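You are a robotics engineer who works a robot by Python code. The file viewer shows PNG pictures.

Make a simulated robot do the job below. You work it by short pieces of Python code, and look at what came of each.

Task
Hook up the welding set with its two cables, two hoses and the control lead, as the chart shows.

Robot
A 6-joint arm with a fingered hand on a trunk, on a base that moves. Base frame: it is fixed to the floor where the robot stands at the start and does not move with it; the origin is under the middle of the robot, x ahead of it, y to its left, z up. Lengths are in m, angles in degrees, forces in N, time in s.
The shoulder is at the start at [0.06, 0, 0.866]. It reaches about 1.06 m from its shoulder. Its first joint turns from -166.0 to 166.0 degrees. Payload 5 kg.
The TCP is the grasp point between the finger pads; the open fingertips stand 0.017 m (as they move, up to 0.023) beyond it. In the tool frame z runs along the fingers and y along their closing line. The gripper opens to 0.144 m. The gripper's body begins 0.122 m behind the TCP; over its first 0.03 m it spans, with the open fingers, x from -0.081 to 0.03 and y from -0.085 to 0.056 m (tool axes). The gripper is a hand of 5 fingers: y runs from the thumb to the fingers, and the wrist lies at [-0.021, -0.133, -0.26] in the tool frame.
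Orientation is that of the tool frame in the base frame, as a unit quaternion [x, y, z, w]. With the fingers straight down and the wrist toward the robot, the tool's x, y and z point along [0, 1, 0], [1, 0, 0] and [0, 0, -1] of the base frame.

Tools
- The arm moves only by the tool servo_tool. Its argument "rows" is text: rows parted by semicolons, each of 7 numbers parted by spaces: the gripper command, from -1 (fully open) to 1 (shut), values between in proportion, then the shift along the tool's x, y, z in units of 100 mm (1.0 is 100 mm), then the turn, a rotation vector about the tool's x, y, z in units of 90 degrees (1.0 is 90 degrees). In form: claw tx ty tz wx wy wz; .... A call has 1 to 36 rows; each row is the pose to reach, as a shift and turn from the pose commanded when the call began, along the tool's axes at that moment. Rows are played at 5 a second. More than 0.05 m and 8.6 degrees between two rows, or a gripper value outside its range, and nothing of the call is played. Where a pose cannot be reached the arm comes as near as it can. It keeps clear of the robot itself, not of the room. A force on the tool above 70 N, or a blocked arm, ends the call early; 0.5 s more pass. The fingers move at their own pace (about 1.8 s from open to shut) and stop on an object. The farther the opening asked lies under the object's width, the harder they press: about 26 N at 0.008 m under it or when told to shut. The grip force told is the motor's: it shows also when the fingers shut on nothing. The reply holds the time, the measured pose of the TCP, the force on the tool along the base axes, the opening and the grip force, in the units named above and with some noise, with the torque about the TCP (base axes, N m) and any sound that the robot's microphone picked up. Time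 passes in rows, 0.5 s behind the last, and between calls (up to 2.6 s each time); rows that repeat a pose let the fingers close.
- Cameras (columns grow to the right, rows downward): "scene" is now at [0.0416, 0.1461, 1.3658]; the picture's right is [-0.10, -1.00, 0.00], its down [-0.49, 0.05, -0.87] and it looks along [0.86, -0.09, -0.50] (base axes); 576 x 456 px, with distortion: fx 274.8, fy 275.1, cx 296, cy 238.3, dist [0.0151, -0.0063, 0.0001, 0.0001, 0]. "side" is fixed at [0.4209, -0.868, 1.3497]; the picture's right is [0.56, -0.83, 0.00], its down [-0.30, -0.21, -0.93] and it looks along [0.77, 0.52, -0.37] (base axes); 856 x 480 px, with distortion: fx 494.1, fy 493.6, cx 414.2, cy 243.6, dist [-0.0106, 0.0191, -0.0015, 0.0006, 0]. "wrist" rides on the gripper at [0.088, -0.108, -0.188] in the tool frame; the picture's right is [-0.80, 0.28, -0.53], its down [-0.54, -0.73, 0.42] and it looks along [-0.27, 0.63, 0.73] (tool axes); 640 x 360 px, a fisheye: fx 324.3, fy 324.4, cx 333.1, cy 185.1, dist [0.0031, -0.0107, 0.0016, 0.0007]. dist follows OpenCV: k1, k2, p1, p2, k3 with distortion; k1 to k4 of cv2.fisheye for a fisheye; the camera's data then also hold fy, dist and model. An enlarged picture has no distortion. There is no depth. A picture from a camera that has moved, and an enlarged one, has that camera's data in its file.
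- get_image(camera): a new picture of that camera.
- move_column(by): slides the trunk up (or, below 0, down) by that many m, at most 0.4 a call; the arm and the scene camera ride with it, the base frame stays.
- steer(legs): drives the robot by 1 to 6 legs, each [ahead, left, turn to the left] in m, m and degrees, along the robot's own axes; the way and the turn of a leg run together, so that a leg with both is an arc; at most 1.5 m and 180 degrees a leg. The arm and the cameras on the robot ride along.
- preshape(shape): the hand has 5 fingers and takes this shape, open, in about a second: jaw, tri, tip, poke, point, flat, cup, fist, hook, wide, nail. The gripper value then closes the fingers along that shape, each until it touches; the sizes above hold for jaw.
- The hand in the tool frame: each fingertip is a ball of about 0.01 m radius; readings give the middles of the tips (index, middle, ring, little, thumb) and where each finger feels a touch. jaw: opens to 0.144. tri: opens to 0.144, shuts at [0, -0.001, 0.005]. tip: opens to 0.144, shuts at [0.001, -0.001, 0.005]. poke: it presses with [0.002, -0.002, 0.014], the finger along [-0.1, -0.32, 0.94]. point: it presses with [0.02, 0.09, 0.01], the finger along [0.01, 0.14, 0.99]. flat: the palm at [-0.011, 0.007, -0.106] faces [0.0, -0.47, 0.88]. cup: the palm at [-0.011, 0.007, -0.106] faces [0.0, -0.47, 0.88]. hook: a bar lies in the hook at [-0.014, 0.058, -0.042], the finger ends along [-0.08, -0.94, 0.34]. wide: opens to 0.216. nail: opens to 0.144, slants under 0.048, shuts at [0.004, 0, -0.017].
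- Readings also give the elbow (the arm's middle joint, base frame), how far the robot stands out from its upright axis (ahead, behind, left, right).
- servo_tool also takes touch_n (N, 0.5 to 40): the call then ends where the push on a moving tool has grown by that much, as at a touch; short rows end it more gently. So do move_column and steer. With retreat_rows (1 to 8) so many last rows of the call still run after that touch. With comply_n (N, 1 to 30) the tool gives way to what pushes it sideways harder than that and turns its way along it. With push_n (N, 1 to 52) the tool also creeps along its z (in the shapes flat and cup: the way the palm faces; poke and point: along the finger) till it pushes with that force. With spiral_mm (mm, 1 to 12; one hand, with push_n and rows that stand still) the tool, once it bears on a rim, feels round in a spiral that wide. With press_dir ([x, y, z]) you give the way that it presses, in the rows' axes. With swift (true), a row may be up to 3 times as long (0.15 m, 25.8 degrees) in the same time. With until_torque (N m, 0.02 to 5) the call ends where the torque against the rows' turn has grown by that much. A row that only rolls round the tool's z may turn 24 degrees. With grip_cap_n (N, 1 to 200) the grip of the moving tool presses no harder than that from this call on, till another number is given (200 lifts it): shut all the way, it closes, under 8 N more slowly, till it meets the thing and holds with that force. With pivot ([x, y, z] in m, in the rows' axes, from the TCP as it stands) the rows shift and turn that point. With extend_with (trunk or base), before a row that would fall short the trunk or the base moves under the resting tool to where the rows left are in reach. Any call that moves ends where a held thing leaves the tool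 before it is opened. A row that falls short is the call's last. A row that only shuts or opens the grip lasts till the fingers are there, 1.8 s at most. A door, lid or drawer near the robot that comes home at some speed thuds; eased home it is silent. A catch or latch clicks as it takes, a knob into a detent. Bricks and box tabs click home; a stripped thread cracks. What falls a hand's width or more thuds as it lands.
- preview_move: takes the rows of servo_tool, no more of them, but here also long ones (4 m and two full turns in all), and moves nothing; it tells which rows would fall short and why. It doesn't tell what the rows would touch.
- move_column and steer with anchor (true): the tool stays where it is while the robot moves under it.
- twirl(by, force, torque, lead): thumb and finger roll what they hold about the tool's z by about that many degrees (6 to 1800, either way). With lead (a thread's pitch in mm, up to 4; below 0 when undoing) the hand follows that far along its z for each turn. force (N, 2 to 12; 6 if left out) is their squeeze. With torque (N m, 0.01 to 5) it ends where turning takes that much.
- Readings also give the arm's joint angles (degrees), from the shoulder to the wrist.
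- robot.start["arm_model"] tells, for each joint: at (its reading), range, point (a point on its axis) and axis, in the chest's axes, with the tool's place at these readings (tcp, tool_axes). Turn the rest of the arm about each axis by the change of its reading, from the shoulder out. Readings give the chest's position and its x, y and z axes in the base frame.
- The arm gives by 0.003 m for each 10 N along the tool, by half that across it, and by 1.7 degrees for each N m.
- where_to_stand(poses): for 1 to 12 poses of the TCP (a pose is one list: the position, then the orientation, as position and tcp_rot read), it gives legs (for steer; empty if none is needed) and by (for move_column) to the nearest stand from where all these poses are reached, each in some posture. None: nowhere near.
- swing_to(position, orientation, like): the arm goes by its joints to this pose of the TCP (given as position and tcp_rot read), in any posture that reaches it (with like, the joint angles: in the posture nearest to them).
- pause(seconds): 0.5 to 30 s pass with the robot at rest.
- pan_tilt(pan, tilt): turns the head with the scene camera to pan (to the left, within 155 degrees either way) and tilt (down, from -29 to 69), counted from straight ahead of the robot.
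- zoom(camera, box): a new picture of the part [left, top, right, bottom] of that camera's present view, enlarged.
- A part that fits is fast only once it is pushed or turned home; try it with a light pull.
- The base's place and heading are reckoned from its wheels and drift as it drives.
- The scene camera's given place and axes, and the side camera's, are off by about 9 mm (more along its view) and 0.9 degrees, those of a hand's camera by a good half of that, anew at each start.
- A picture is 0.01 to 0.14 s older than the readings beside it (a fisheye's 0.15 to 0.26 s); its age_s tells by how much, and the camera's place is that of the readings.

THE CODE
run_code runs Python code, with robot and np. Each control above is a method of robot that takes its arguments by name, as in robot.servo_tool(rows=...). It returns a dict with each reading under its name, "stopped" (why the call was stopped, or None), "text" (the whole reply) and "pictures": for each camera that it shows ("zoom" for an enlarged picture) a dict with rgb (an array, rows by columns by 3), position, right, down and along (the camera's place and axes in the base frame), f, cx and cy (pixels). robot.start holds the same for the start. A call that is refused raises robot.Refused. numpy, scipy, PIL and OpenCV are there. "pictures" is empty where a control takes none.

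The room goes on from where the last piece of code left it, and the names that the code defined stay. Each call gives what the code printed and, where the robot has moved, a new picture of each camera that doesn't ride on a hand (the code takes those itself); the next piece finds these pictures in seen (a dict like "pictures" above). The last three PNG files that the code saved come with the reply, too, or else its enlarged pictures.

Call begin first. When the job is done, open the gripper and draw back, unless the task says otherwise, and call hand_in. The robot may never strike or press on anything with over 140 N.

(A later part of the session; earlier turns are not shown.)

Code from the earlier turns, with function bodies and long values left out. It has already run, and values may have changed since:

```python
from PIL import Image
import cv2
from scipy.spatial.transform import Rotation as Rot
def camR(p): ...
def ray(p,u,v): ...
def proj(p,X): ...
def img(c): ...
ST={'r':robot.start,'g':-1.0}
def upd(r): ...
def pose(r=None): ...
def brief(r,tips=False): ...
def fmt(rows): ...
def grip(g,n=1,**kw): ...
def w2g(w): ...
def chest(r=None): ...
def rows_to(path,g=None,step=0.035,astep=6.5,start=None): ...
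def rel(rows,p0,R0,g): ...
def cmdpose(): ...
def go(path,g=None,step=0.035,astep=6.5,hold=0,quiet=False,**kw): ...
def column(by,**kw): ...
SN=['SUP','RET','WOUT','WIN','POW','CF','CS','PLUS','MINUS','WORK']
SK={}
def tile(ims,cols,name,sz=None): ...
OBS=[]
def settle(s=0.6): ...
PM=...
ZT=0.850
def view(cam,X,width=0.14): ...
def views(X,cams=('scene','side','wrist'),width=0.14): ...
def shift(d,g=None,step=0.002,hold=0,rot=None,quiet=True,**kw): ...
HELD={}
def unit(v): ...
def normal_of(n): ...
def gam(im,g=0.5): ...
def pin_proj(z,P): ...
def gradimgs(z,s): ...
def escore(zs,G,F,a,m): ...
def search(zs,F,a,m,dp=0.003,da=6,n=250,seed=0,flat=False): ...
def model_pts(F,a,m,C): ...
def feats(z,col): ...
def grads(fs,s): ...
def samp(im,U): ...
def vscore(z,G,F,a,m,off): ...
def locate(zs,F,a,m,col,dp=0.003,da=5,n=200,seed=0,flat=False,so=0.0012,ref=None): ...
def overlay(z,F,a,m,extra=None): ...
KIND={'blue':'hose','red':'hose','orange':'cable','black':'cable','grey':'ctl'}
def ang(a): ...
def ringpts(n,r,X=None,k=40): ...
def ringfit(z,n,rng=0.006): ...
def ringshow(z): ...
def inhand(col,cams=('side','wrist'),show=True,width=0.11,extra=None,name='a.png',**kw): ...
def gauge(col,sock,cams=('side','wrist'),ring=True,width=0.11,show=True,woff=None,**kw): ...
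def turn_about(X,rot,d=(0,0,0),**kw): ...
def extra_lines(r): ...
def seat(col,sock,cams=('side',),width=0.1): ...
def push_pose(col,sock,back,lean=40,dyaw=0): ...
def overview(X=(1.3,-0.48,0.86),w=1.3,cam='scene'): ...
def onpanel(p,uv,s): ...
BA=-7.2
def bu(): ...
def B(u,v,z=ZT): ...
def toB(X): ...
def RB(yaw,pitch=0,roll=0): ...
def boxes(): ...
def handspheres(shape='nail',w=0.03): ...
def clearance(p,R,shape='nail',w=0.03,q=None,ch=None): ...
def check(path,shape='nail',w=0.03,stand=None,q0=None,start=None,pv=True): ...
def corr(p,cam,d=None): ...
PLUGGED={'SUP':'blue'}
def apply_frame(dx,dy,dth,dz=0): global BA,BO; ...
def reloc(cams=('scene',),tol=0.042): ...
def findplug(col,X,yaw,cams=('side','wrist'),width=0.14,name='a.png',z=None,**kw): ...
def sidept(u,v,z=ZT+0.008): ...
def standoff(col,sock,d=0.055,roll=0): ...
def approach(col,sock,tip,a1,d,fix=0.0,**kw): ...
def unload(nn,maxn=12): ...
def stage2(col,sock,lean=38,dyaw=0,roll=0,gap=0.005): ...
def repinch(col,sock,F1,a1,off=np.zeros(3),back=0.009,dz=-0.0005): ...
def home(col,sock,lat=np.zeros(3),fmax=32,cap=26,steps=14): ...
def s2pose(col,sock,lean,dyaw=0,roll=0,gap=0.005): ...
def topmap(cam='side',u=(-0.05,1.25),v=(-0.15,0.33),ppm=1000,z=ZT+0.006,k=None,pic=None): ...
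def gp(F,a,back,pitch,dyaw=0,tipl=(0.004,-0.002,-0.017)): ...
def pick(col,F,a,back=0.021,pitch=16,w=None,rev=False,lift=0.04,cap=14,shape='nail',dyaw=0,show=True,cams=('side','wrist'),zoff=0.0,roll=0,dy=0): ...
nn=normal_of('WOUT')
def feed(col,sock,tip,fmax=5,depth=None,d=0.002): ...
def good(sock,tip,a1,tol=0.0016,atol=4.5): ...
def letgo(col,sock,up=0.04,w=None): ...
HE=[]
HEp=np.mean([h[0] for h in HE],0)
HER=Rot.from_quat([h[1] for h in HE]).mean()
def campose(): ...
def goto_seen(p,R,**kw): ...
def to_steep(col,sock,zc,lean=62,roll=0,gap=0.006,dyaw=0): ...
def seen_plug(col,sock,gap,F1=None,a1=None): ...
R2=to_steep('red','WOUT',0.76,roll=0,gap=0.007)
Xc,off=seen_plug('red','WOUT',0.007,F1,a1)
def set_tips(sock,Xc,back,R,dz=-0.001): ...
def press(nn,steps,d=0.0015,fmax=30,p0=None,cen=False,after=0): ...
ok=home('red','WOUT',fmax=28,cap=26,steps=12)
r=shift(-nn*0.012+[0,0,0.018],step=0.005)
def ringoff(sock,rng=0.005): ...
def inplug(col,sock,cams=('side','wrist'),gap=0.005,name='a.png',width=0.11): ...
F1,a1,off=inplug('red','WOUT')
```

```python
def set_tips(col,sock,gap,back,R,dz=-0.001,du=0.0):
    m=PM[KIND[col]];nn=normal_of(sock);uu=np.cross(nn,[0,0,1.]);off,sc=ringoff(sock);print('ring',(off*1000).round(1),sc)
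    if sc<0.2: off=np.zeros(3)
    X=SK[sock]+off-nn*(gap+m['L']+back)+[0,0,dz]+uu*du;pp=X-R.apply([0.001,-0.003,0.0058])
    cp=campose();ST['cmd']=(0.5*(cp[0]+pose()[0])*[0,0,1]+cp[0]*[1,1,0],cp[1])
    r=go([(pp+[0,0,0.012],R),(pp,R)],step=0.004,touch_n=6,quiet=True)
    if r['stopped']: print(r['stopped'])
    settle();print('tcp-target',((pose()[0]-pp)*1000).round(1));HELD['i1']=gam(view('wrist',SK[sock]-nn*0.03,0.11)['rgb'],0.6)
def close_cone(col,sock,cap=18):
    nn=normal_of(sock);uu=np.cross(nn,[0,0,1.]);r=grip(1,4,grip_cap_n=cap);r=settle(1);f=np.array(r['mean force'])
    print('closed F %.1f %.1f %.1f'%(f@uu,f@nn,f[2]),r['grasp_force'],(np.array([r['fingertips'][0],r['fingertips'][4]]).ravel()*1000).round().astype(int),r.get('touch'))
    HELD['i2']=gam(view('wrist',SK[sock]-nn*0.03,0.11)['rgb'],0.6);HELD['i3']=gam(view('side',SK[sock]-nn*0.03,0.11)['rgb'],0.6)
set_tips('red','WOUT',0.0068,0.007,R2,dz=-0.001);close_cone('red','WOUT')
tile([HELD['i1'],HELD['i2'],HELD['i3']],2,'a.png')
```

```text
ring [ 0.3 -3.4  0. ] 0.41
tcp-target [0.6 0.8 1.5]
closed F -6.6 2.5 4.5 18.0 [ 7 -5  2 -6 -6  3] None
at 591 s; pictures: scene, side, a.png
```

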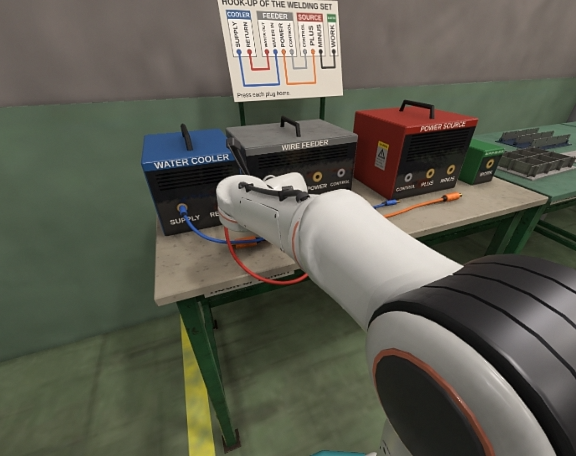

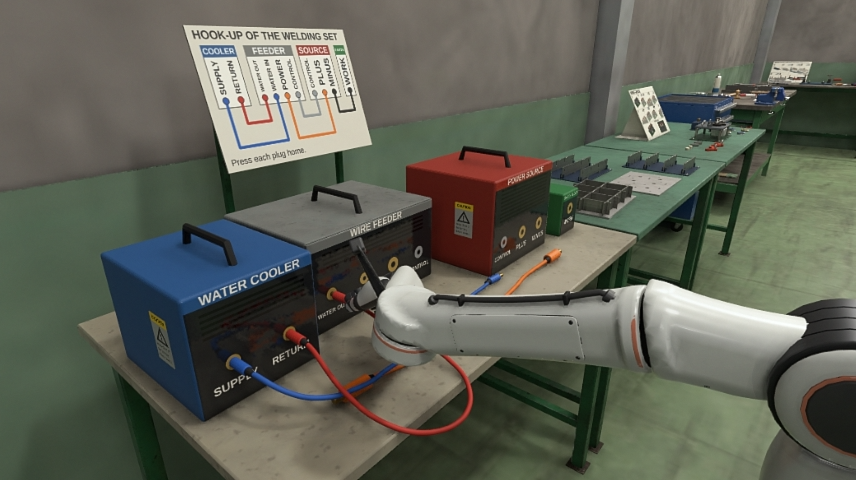

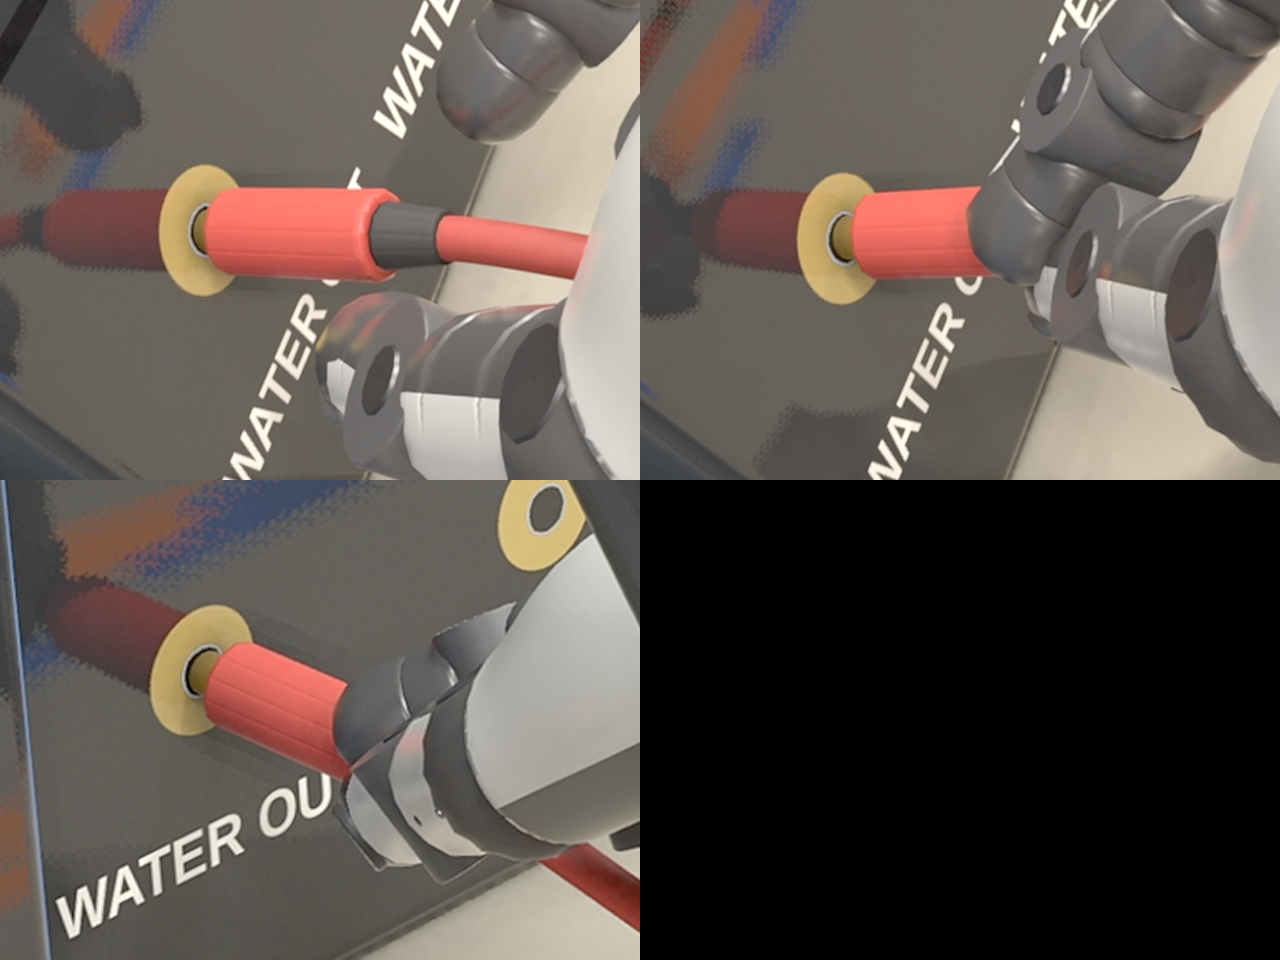

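```python
r=grip(w2g(0.034),3,grip_cap_n=200)
r=shift(-nn*0.015+[0,0,0.05],step=0.006);settle(1);ST['cmd']=pose()
F1,a1,off=inplug('red','WOUT',gap=0.008)
```

```text
ring [ 0.4 -2.4  0. ] 0.38 face [ 0.1 -8.   0.1] rear [  1.  -42.   -1.3] (array([0.38, 0.16]), array([-0.2, -0. ]))
at 598 s; pictures: scene, side, a.png
```

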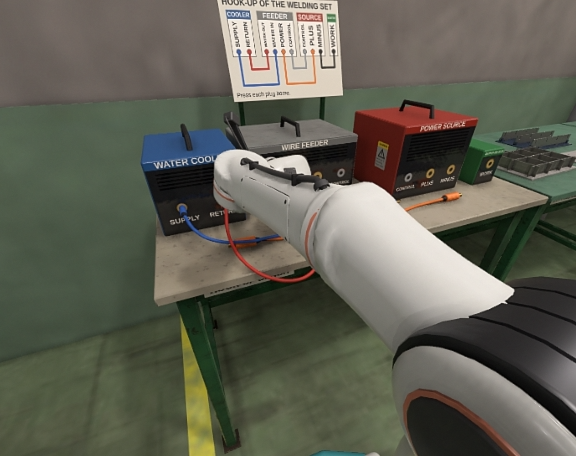

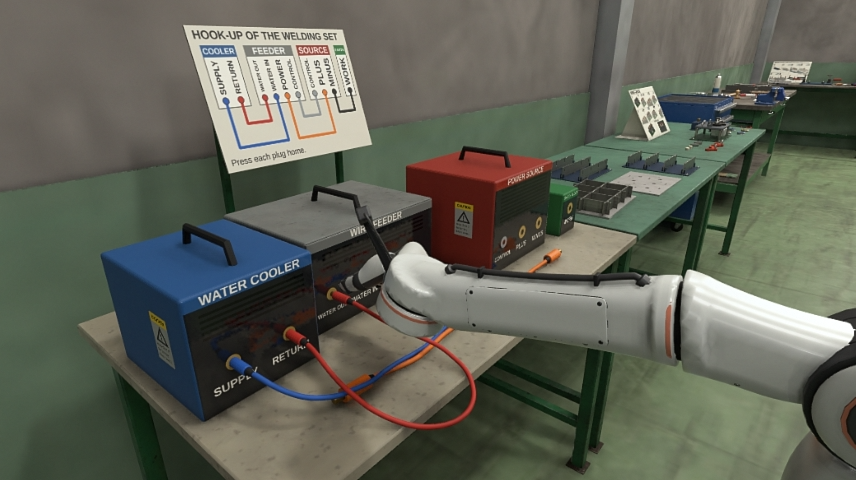

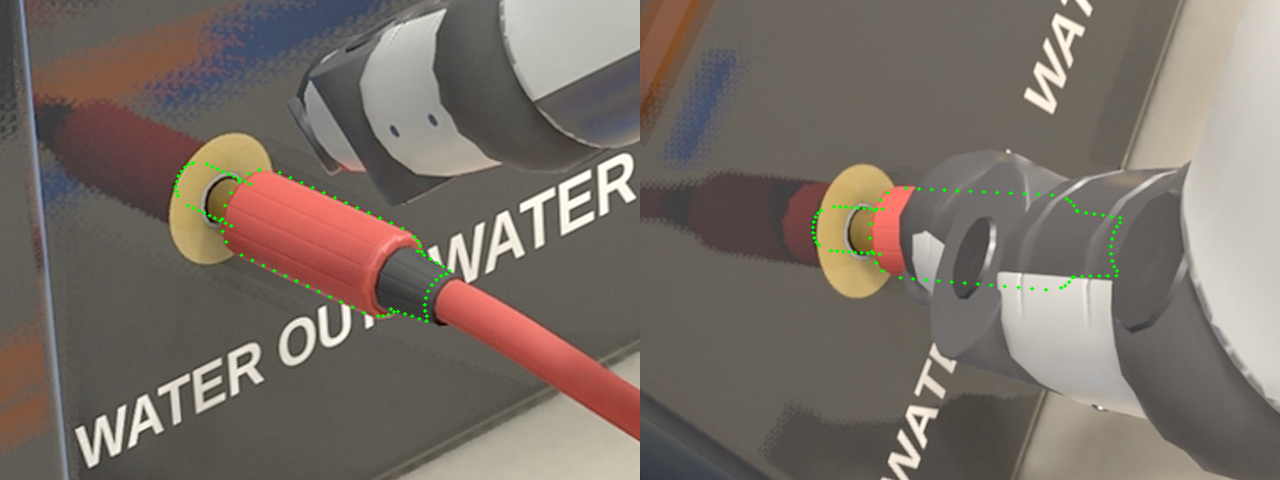

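```python
set_tips('red','WOUT',0.009,0.009,R2,dz=-0.0025,du=0.0005);close_cone('red','WOUT',cap=7)
tile([HELD['i1'],HELD['i2'],HELD['i3']],2,'a.png')
```

```text
ring [ 0.2 -2.5  0. ] 0.38
tcp-target [ 0.9 -1.2  0.1]
closed F 0.3 -4.3 0.7 6.8 [  2   8   7   0 -15   6] None
at 605 s; pictures: scene, side, a.png
```

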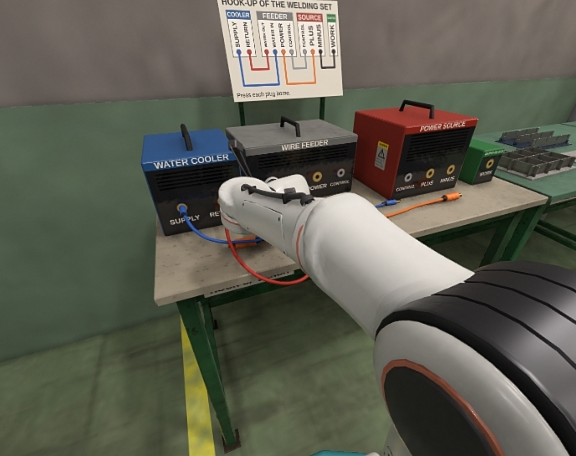

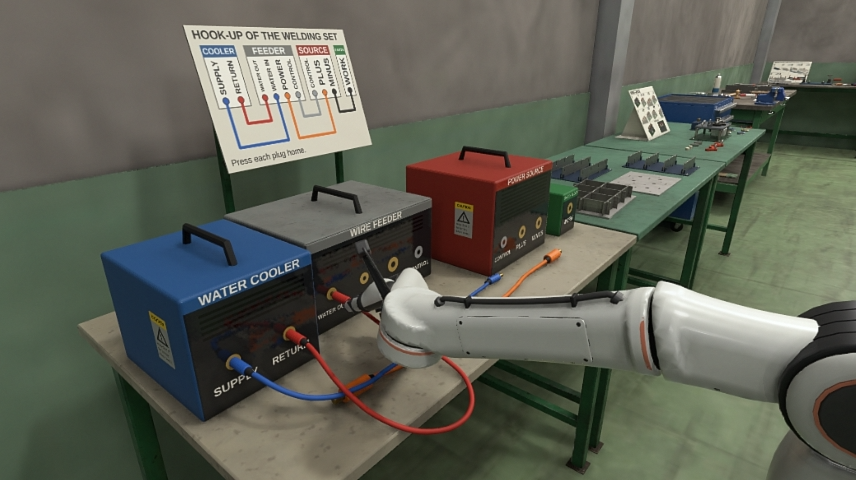

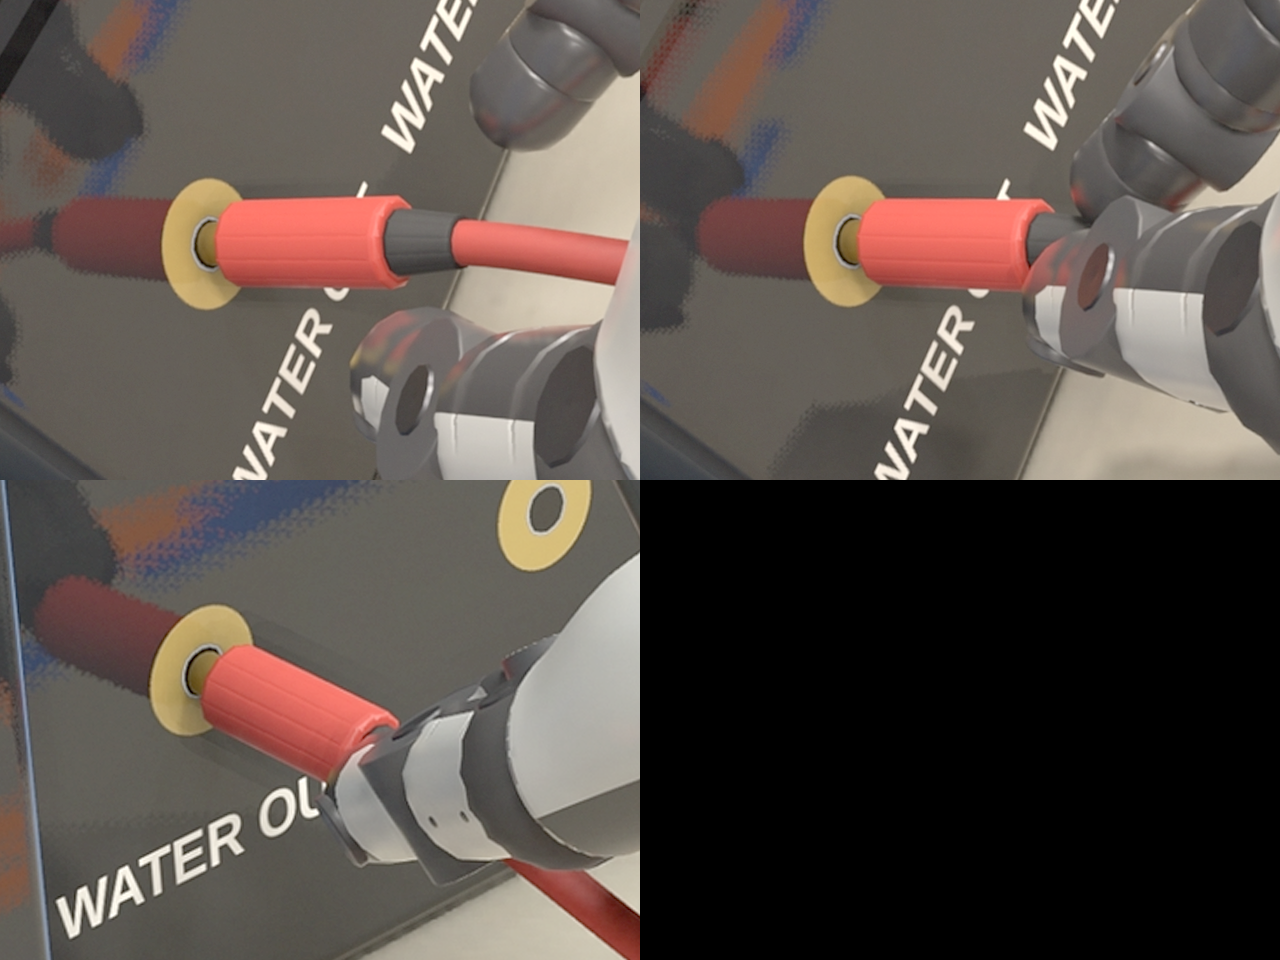

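```python
def press2(col,sock,steps,d=0.002,fmax=28,name='a.png',cam='side'):
    nn=normal_of(sock);ims=[];ok=False
    for k in range(steps):
        ok=press(nn,1,d=d,fmax=fmax);r=ST['r'];f=np.array(r.get('mean force',r['wrist_force']))@nn
        t=np.array([r['fingertips'][0],r['fingertips'][4]])
        if name:
            im=np.ascontiguousarray(gam(view(cam,SK[sock]-nn*0.025,0.09)['rgb'],0.6)[80:400,100:560]);cv2.putText(im,'%.0f N'%-f,(5,25),0,0.8,(255,255,0),2);ims.append(im)
        if ok or -f>fmax or r['stopped'] or abs(t[0,0]-t[1,0])>0.008: break
    if ok: PLUGGED[sock]=col;unload(nn)
    if name: tile(ims[-6:],3,name)
    return ok
shift([0,0,0.0015]);grip(1,2,grip_cap_n=12)
print(press2('red','WOUT',10))
```

```text
0:(0 -9.8 -0) T [-0.07, 0.03, 0.05] tips [  4  10   7   1 -13   6]
2:(-0 -11.3 -0) T [-0.08, 0.03, 0.0] tips [  4  10   7   0 -13   6]
3:(0 -6.6 -1) T [-0.03, -0.03, 0.03] tips [  4   8   7   0 -13   6]
1:(0 -8.8 -0) T [-0.03, 0.01, 0.05] tips [  4   8   7   0 -13   6]
1:(-0 -10.6 -1) T [-0.02, -0.03, 0.03] tips [  4   8   7   0 -13   5]
1:(0 -13.2 -0) T [-0.06, 0.0, 0.1] tips [  4   8   7   0 -13   5]
2:(-0 -14.1 -0) T [-0.08, -0.02, 0.06] tips [  2   8   7  -1 -13   6]
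2:(-1 -17.0 0) T [-0.06, 0.03, 0.11] tips [  2   7   6  -2 -13   5]
2:(0 -14.3 1)['heard: snap'] T [-0.08, 0.02, 0.07] tips [  2   7   6  -2 -13   5]
True
at 619 s; pictures: scene, side, a.png
```

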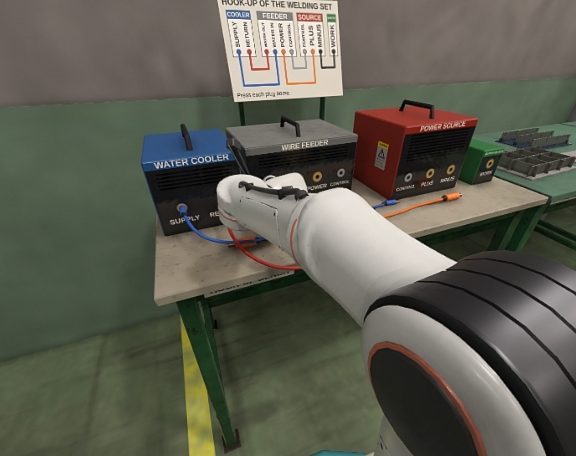

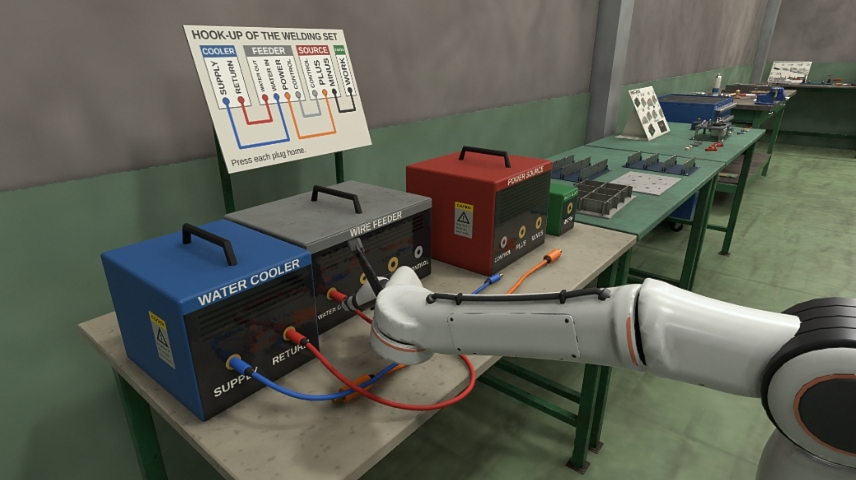

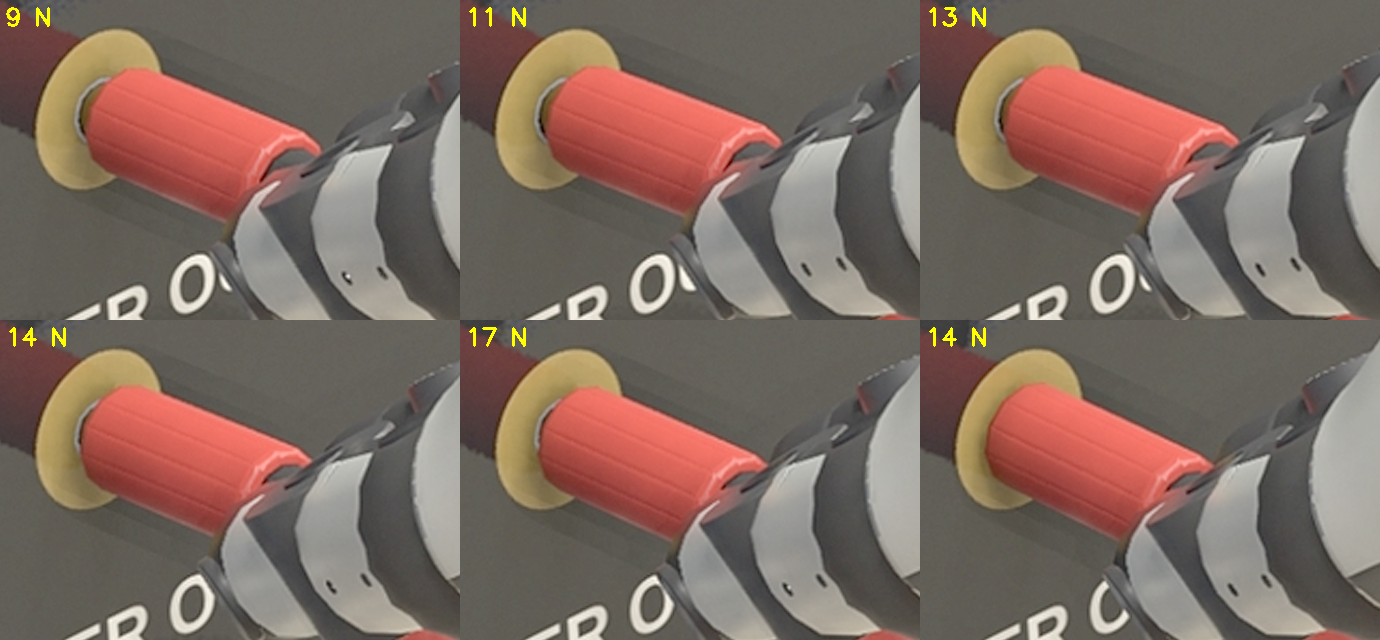

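```python
def leave(col,sock,zc=0.94,cams=('wrist',)):
    nn=normal_of(sock);unload(nn);grip(w2g(0.036),3,grip_cap_n=200)
    r=shift(-nn*0.01+[0,0,0.05],step=0.008);shift(-nn*0.02+[0,0,0.04],step=0.015)
    dz=zc-chest()[0][2]
    if abs(dz)>0.02: column(round(dz,3),anchor=True)
    settle();ST['cmd']=pose()
leave('red','WOUT')
path=[(B(0.36,0.12,1.06),RB(100,20)),(B(0.50,0.08,1.10),RB(150,0))];check(path,'tip');go(path,quiet=True);settle(1)
def sidecheck(names):
    for s in names:
        o,sc=ringfit(view('side',SK[s],0.1),s);print(s,(o*1000).round(1),sc,end=' | ')
    print()
sidecheck(SN)
Image.fromarray(topmap('side')).save('a.png');tile(seat('red','WOUT')+[img('wrist')['rgb']],2,'b.png')
```

```text
[0.8708, -1.0413, 0.9392] None
[0.36 0.12 1.06] [ -1.  -6. 101. -58.  75.  76.] min|j6| 47 maxj4 122 (0.068, 'thumb', 'cooler') 
[0.5  0.08 1.1 ] [ 27.  -2.  88. -19.  67. -17.] min|j6| 62 maxj4 101 (0.151, 'index', 'feeder') 
every row is in reach
SUP [-0.7  0.8  0.4] 0.28 | RET [-0.5  0.8  0.5] 0.23 | WOUT [-0.7  0.8  0.2] 0.35 | WIN [-0.1 -0.2 -0.4] 0.62 | POW [0.3 0.1 0.7] 0.39 | CF [ 0.4 -0.   0.7] 0.5 | CS [ 0.3 -0.   0.7] 0.51 | PLUS [-0.3 -0.2 -0.9] 0.39 | MINUS [-0.2 -0.3 -0.8] 0.39 | WORK [-0.2 -0.4 -1. ] 0.4 | 
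WOUT gap mm 1.1 (array([0.33]), array([], dtype=float64))
at 632 s; pictures: scene, side, a.png, b.png
```

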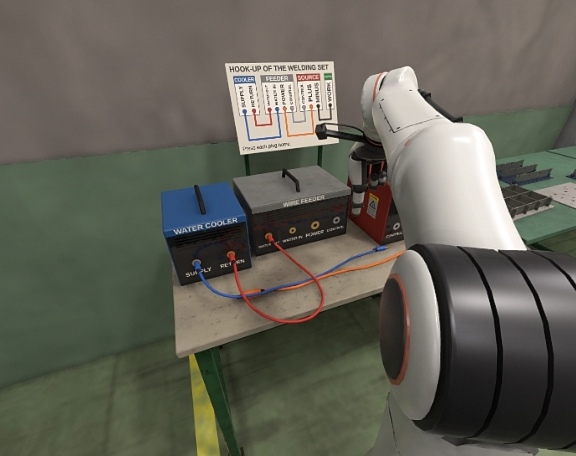

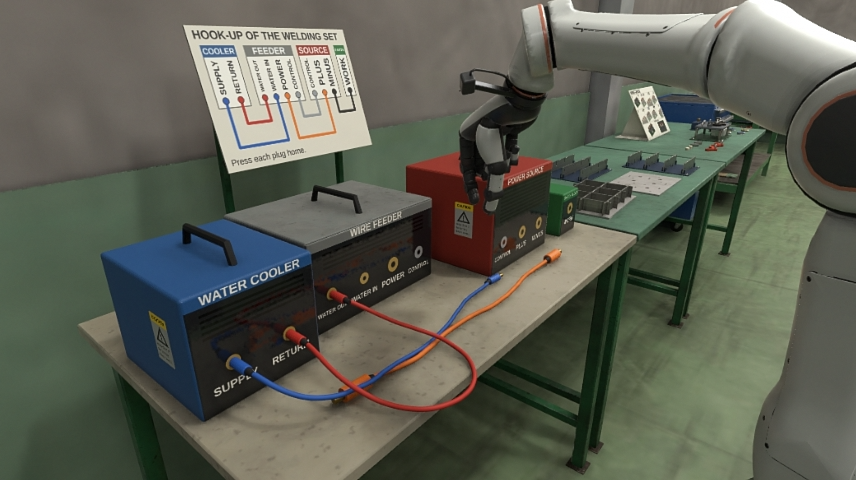

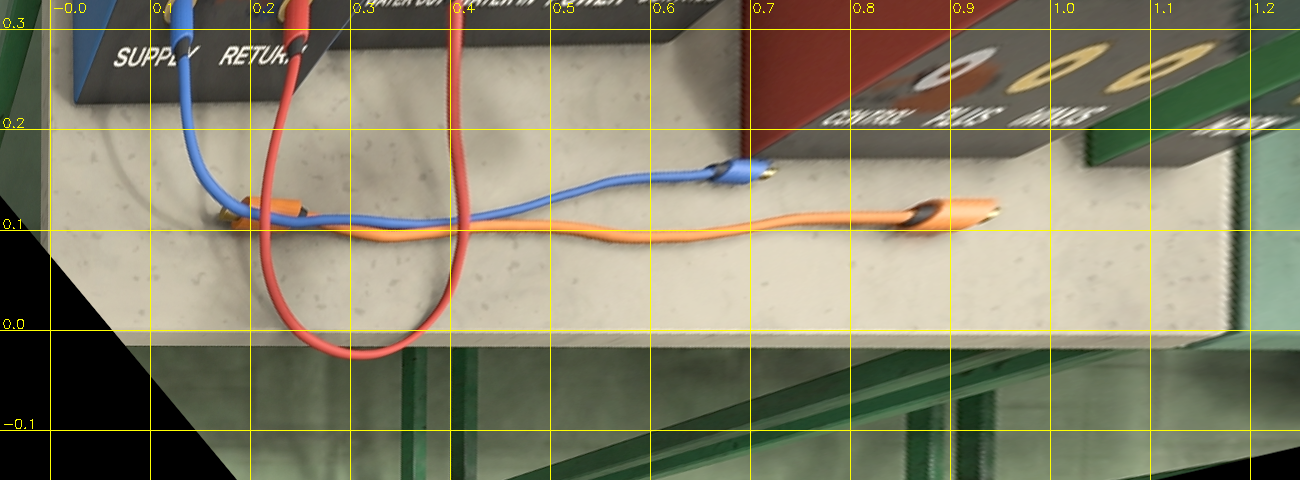

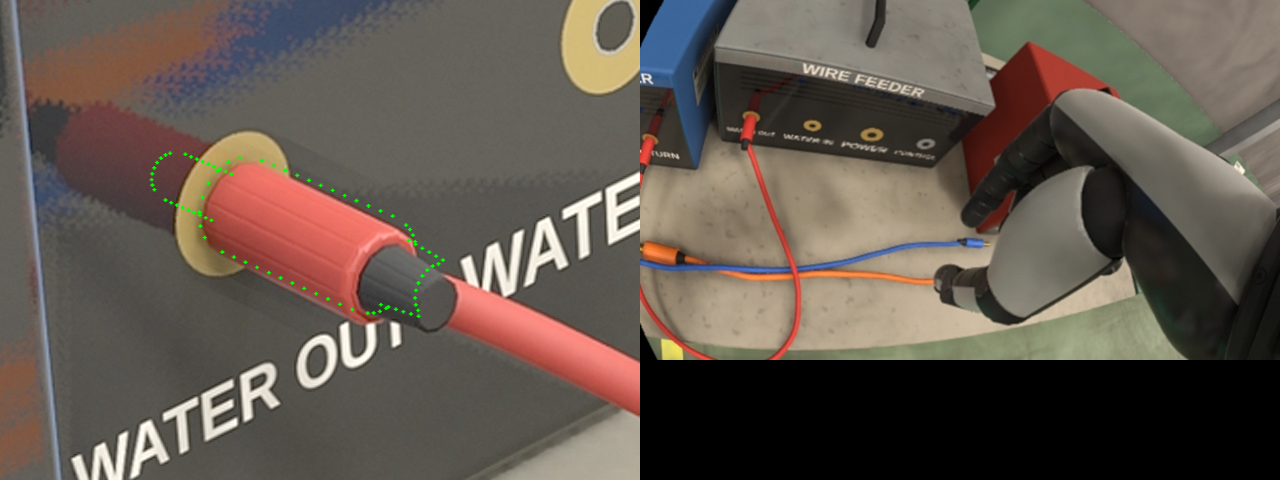

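```python
X=SK['WOUT']-nn*0.04
tile([gam(view(c,X,w)['rgb'],0.6) for c,w in(('side',0.08),('wrist',0.1),('scene',0.14))]+[gam(view('wrist',SK['RET']-nn*0.04,0.1)['rgb'],0.6)],2,'a.png')
```

```text
at 632 s; pictures: a.png
```

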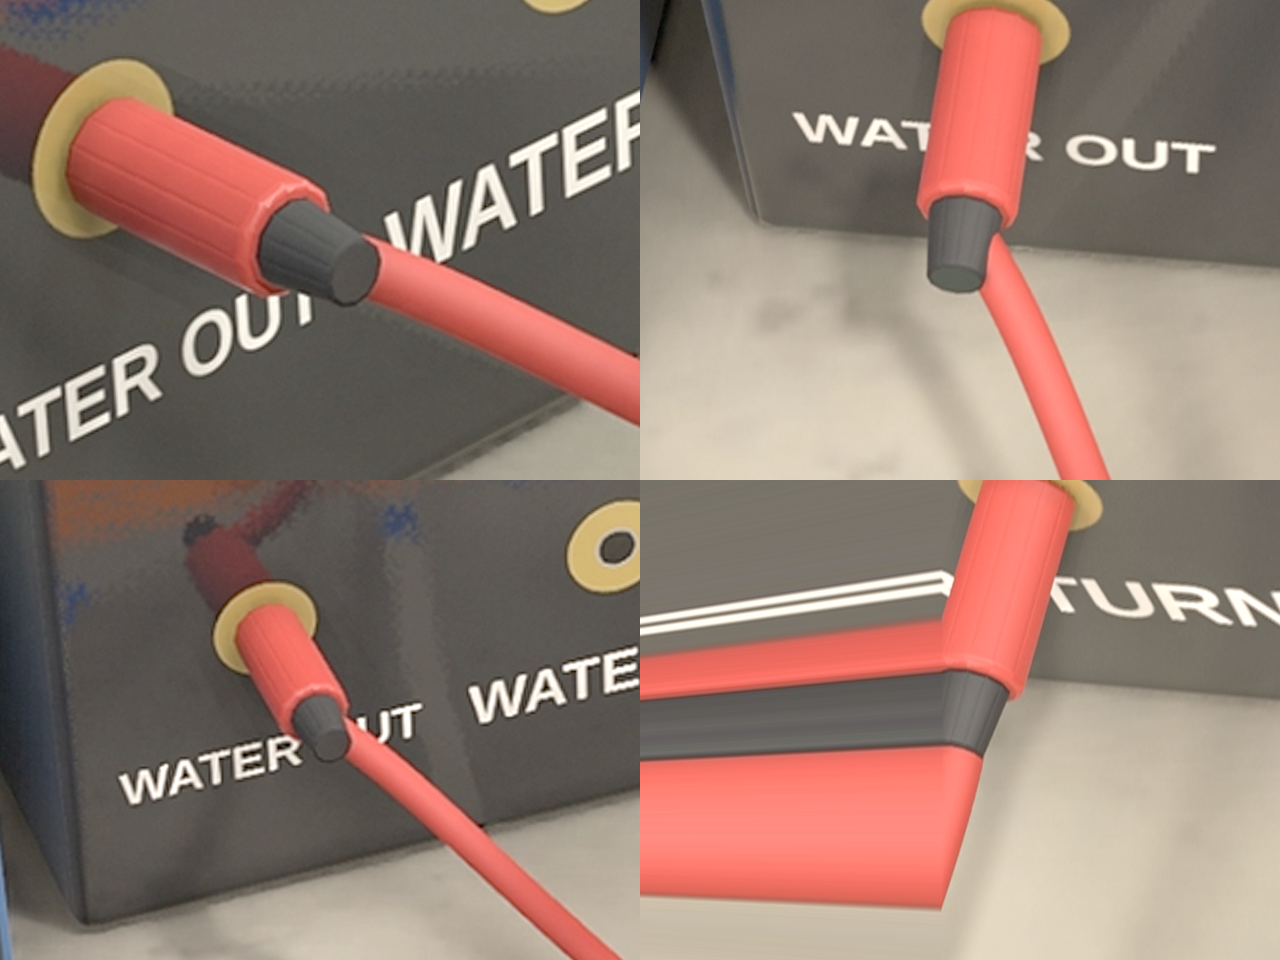

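```python
Pw=corr(img('wrist'),'wrist');Ds=corr(img('side'),'side');Ps=corr(img('scene'),'scene')
# trace the red right leg by triangulating along the side view
def cordpts(col,uvs,cam2='wrist'):
    P2=corr(img(cam2),cam2);fb=feats(P2,col)[1];Ds=corr(img('side'),'side');out=[]
    for uv in uvs:
        o,d=ray(Ds,*uv);zs=np.arange(0.85,0.94,0.001);X=o+d*((zs-o[2])/d[2])[:,None];s=samp(fb.astype(np.float32),proj(P2,X))
        out.append(toB(X[(s>0.8*s.max())].mean(0)).round(3))
    return out
print(cordpts('red',[(360,305),(380,316),(400,324),(430,334)]))
R=RB(180,0);grip(w2g(0.002),2)
path=[(B(0.42,0.17,1.0),R),(B(0.41,0.17,0.892),R),(B(0.305,0.17,0.892),R),(B(0.33,0.17,0.90),R),(B(0.40,0.15,1.0),R)];check(path,'tip',0.002)
```

```text
[array([0.333, 0.223, 0.915]), array([0.352, 0.193, 0.895]), array([0.37 , 0.16 , 0.882]), array([0.394, 0.11 , 0.87 ])]
[0.42 0.17 1.  ] [ 21.   9.  90.   4.  56. -47.] min|j6| 56 maxj4 91 (0.067, 'curled', 'feeder') 
[0.41  0.17  0.892] [ 20.  11. 102.  14.  40. -49.] min|j6| 40 maxj4 102 (0.057, 'knuckle', 'feeder') 
[0.305 0.17  0.892] [  8.   7. 108.   4.  34. -28.] min|j6| 34 maxj4 108 (0.037, 'knuckle', 'cooler') 
[0.33 0.17 0.9 ] [ 11.   7. 106.   6.  37. -34.] min|j6| 37 maxj4 106 (0.055, 'knuckle', 'feeder') 
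[0.4  0.15 1.  ] [ 20.   5.  95.   4.  55. -45.] min|j6| 40 maxj4 104 (0.059, 'knuckle', 'feeder') 
every row is in reach
at 634 s; pictures: scene, side
```

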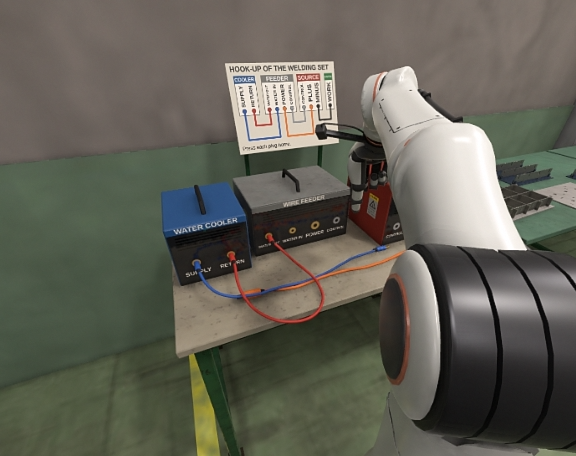

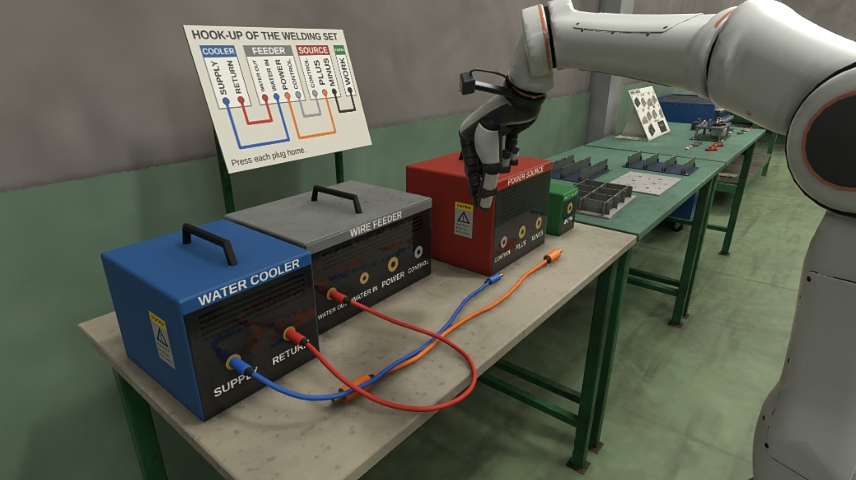

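```python
go([(B(0.42,0.18,1.0),R),(B(0.405,0.18,0.885),R)],step=0.02,quiet=True)
r=go((B(0.315,0.18,0.885),R),step=0.005,touch_n=4);r=settle();print(r.get('mean force'));i1=gam(view('side',SK['WOUT']-nn*0.06,0.2)['rgb'],0.6)
go([(B(0.40,0.18,0.89),R),(B(0.50,0.12,1.05),R)],step=0.015,quiet=True);settle(1)
tile([i1,gam(view('side',SK['WOUT']-nn*0.06,0.2)['rgb'],0.6)],2,'a.png')
```

```text
position: [1.0305, -0.3872, 0.8859] | tcp_rot: [0.062, 0.998, 0.0, 0.002] | wrist_force: [1.7, 1.3, 0.0] | torque: [-0.03, 0.03, -0.05] | grip_width: 0.0 | grasp_force: 26.0 | joint angles: [8.9, 9.1, 0.0, 105.5, 4.9, 34.2, -29.9] | stopped: None
    joints allow a turn about the tool's z of: [0.0, -110.0]
    stops so far: 1, the hardest at 119 N
[1.21, 0.56, 0.42]
at 648 s; pictures: scene, side, a.png
```

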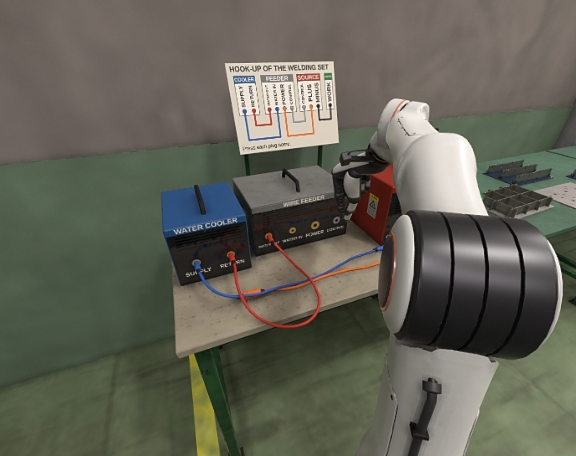

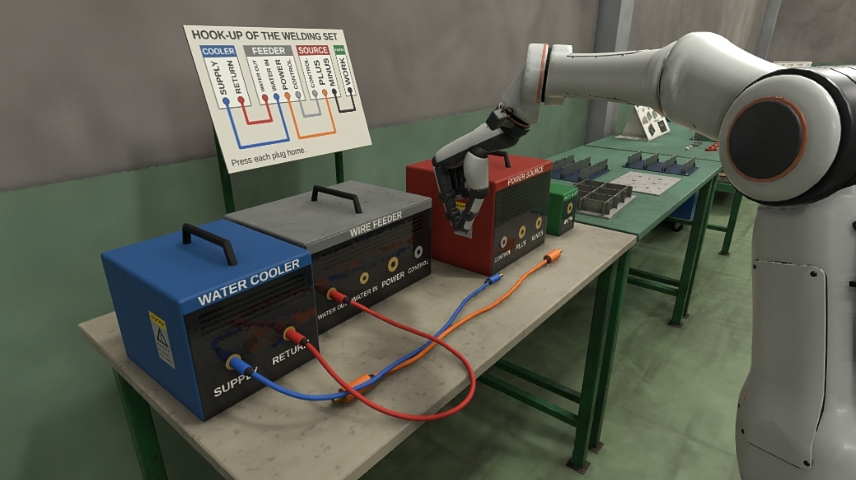

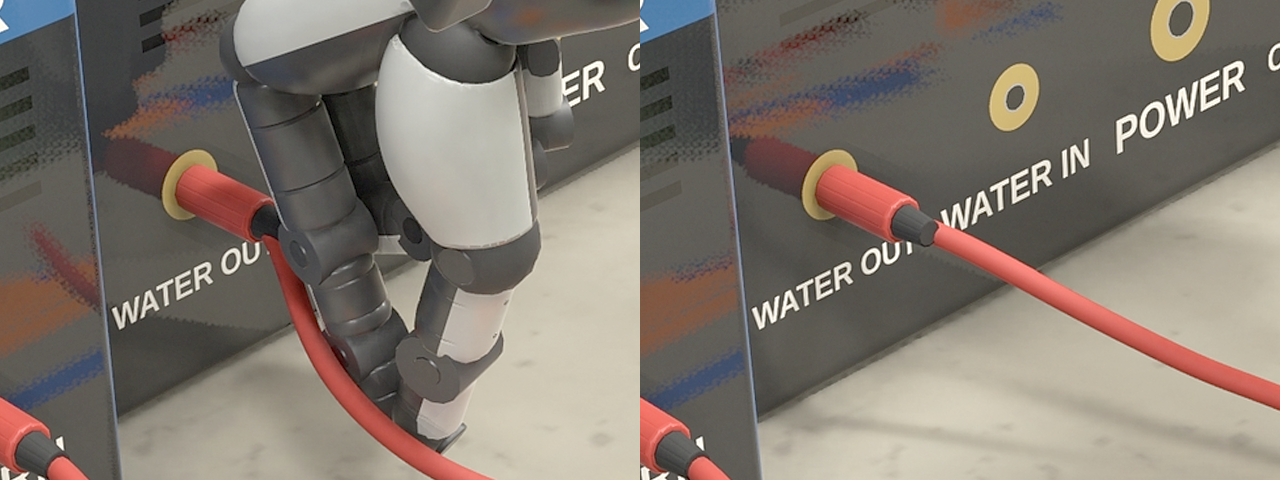

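```python
upd(robot.preshape(shape='nail'));grip(w2g(0.022),grip_cap_n=200)
R=RB(184,-8);X=B(0.60,0.152,ZT+0.0125);pg=X-R.apply([0.004,-0.002,-0.017])
R1=RB(235,-8);X1=B(0.49,0.115,ZT+0.025);p1=X1-R1.apply([0.004,-0.002,-0.017])
check([(pg+[0,0,0.1],R),(pg,R),(pg+[0,0,0.02],R),(pg+[-0.05,0,0.03],R),(p1,R1)],w=0.022)
go([(pg+[0,0,0.1],R),(pg+[0,0,0.03],R)],quiet=True);settle(1)
def cord_at(col,X,z=ZT+0.004,cam='wrist',rad=0.02):
    """middle and direction of the cord near X, from one view"""
    zz=view(cam,X,0.1);g=np.arange(-rad,rad,0.0005);GX,GY=np.meshgrid(g,g);Pn=np.c_[X[0]+GX.ravel(),X[1]+GY.ravel(),np.full(GX.size,z)]
    s=samp(feats(zz,col)[1].astype(np.float32),pin_proj(zz,Pn))*(np.hypot(GX,GY).ravel()<rad);Q=Pn[s>0.5];c=Q.mean(0);d=np.linalg.svd(Q-c,full_matrices=False)[2][0]
    c=c+d*((np.array([X[0],X[1],z])-c)@d);im=np.ascontiguousarray(gam(zz['rgb'],0.6))
    for t in np.linspace(-0.02,0.02,9): cv2.circle(im,tuple(pin_proj(zz,c+d*t).round().astype(int).tolist()),2,(0,255,0),-1)
    print(toB(c),np.degrees(np.arctan2(d[1],d[0]))-BA);return c,d,im
c1,d1,i1=cord_at('blue',X-[0.015,0,0]);c2,d2,i2=cord_at('blue',X,cam='side');tile([i1,i2],2,'a.png')
```

```text
[0.606 0.154 0.946] [ 36.  21.  81.  11.  56. -73.] min|j6| 56 maxj4 84 (0.027, 'curled', 'source') 
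[0.606 0.154 0.846] [ 36.  25.  90.  22.  43. -79.] min|j6| 43 maxj4 90 (0.027, 'curled', 'source') 
[0.606 0.154 0.866] [ 36.  24.  88.  20.  45. -77.] min|j6| 45 maxj4 88 (0.027, 'curled', 'source') 
[0.557 0.148 0.876] [ 33.  18.  95.  19.  42. -72.] min|j6| 42 maxj4 95 (0.052, 'curled', 'source') 
[0.492 0.121 0.859] [  35.   25.   88.   18.   80. -134.] min|j6| 48 maxj4 95 (0.056, 'curled', 'table') 
every row is in reach
[0.5852 0.1495 0.854 ] 185.86967194789474
[0.5999 0.1536 0.854 ] 183.43022694703296
at 655 s; pictures: scene, side, a.png
```

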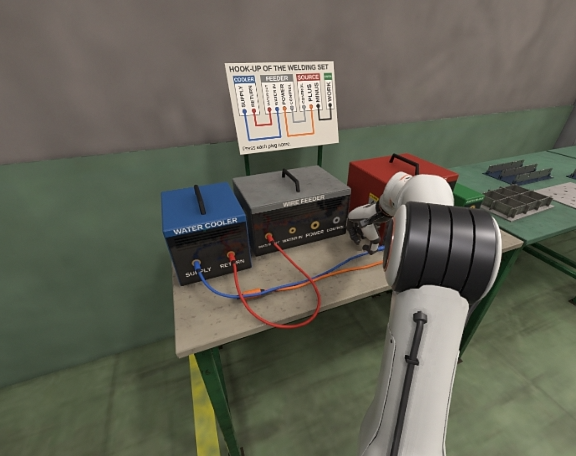

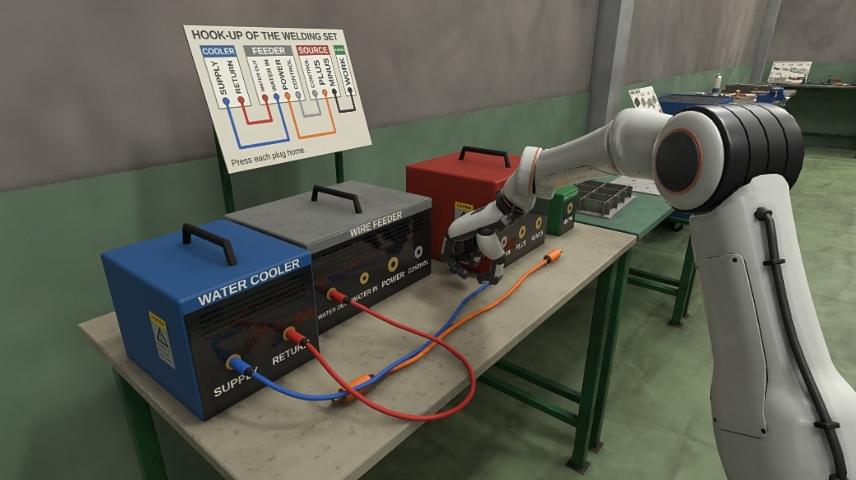

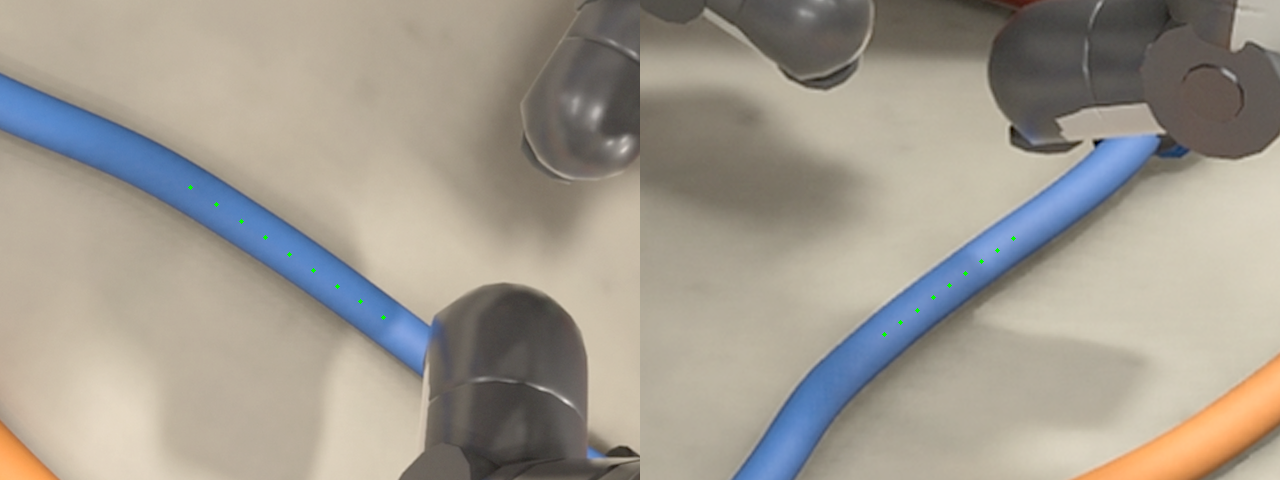

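```python
X=c1+unit(d1)*np.sign(d1[0])*0.017;X[2]=ZT+0.0125;pg=X-R.apply([0.004,-0.004,-0.017])
grip(w2g(0.017),2);goto_seen(pg+[0,0,0.02],R,step=0.01)
r=go((pg+[0,0,-0.007],R),step=0.002,touch_n=3,quiet=True);r=settle(0.5);print(pose()[0][2]-pg[2],r.get('mean force'),r.get('touch'))
r=grip(1,4,grip_cap_n=6,push_n=3);ST['cmd']=None;print(r['grip_width'],r['grasp_force'],r.get('touch'))
r=shift([0,0,0.018],step=0.004,hold=2);r=settle();ST['cmd']=pose();print(r['stopped'],r['grasp_force'],r.get('touch'))
tile([gam(z['rgb'],0.6) for z in views(X+[0,0,0.015],('side','wrist'),0.14)],2,'a.png')
```

```text
-0.0004221352352334895 [-0.19, 0.16, 1.19] [[0.0085, 0.0126, -0.005], None, None, None, None]
0.0002 6.2 [[0.01, 0.0033, -0.0051], None, None, None, None]
None 2.7 None
at 665 s; pictures: scene, side, a.png
```

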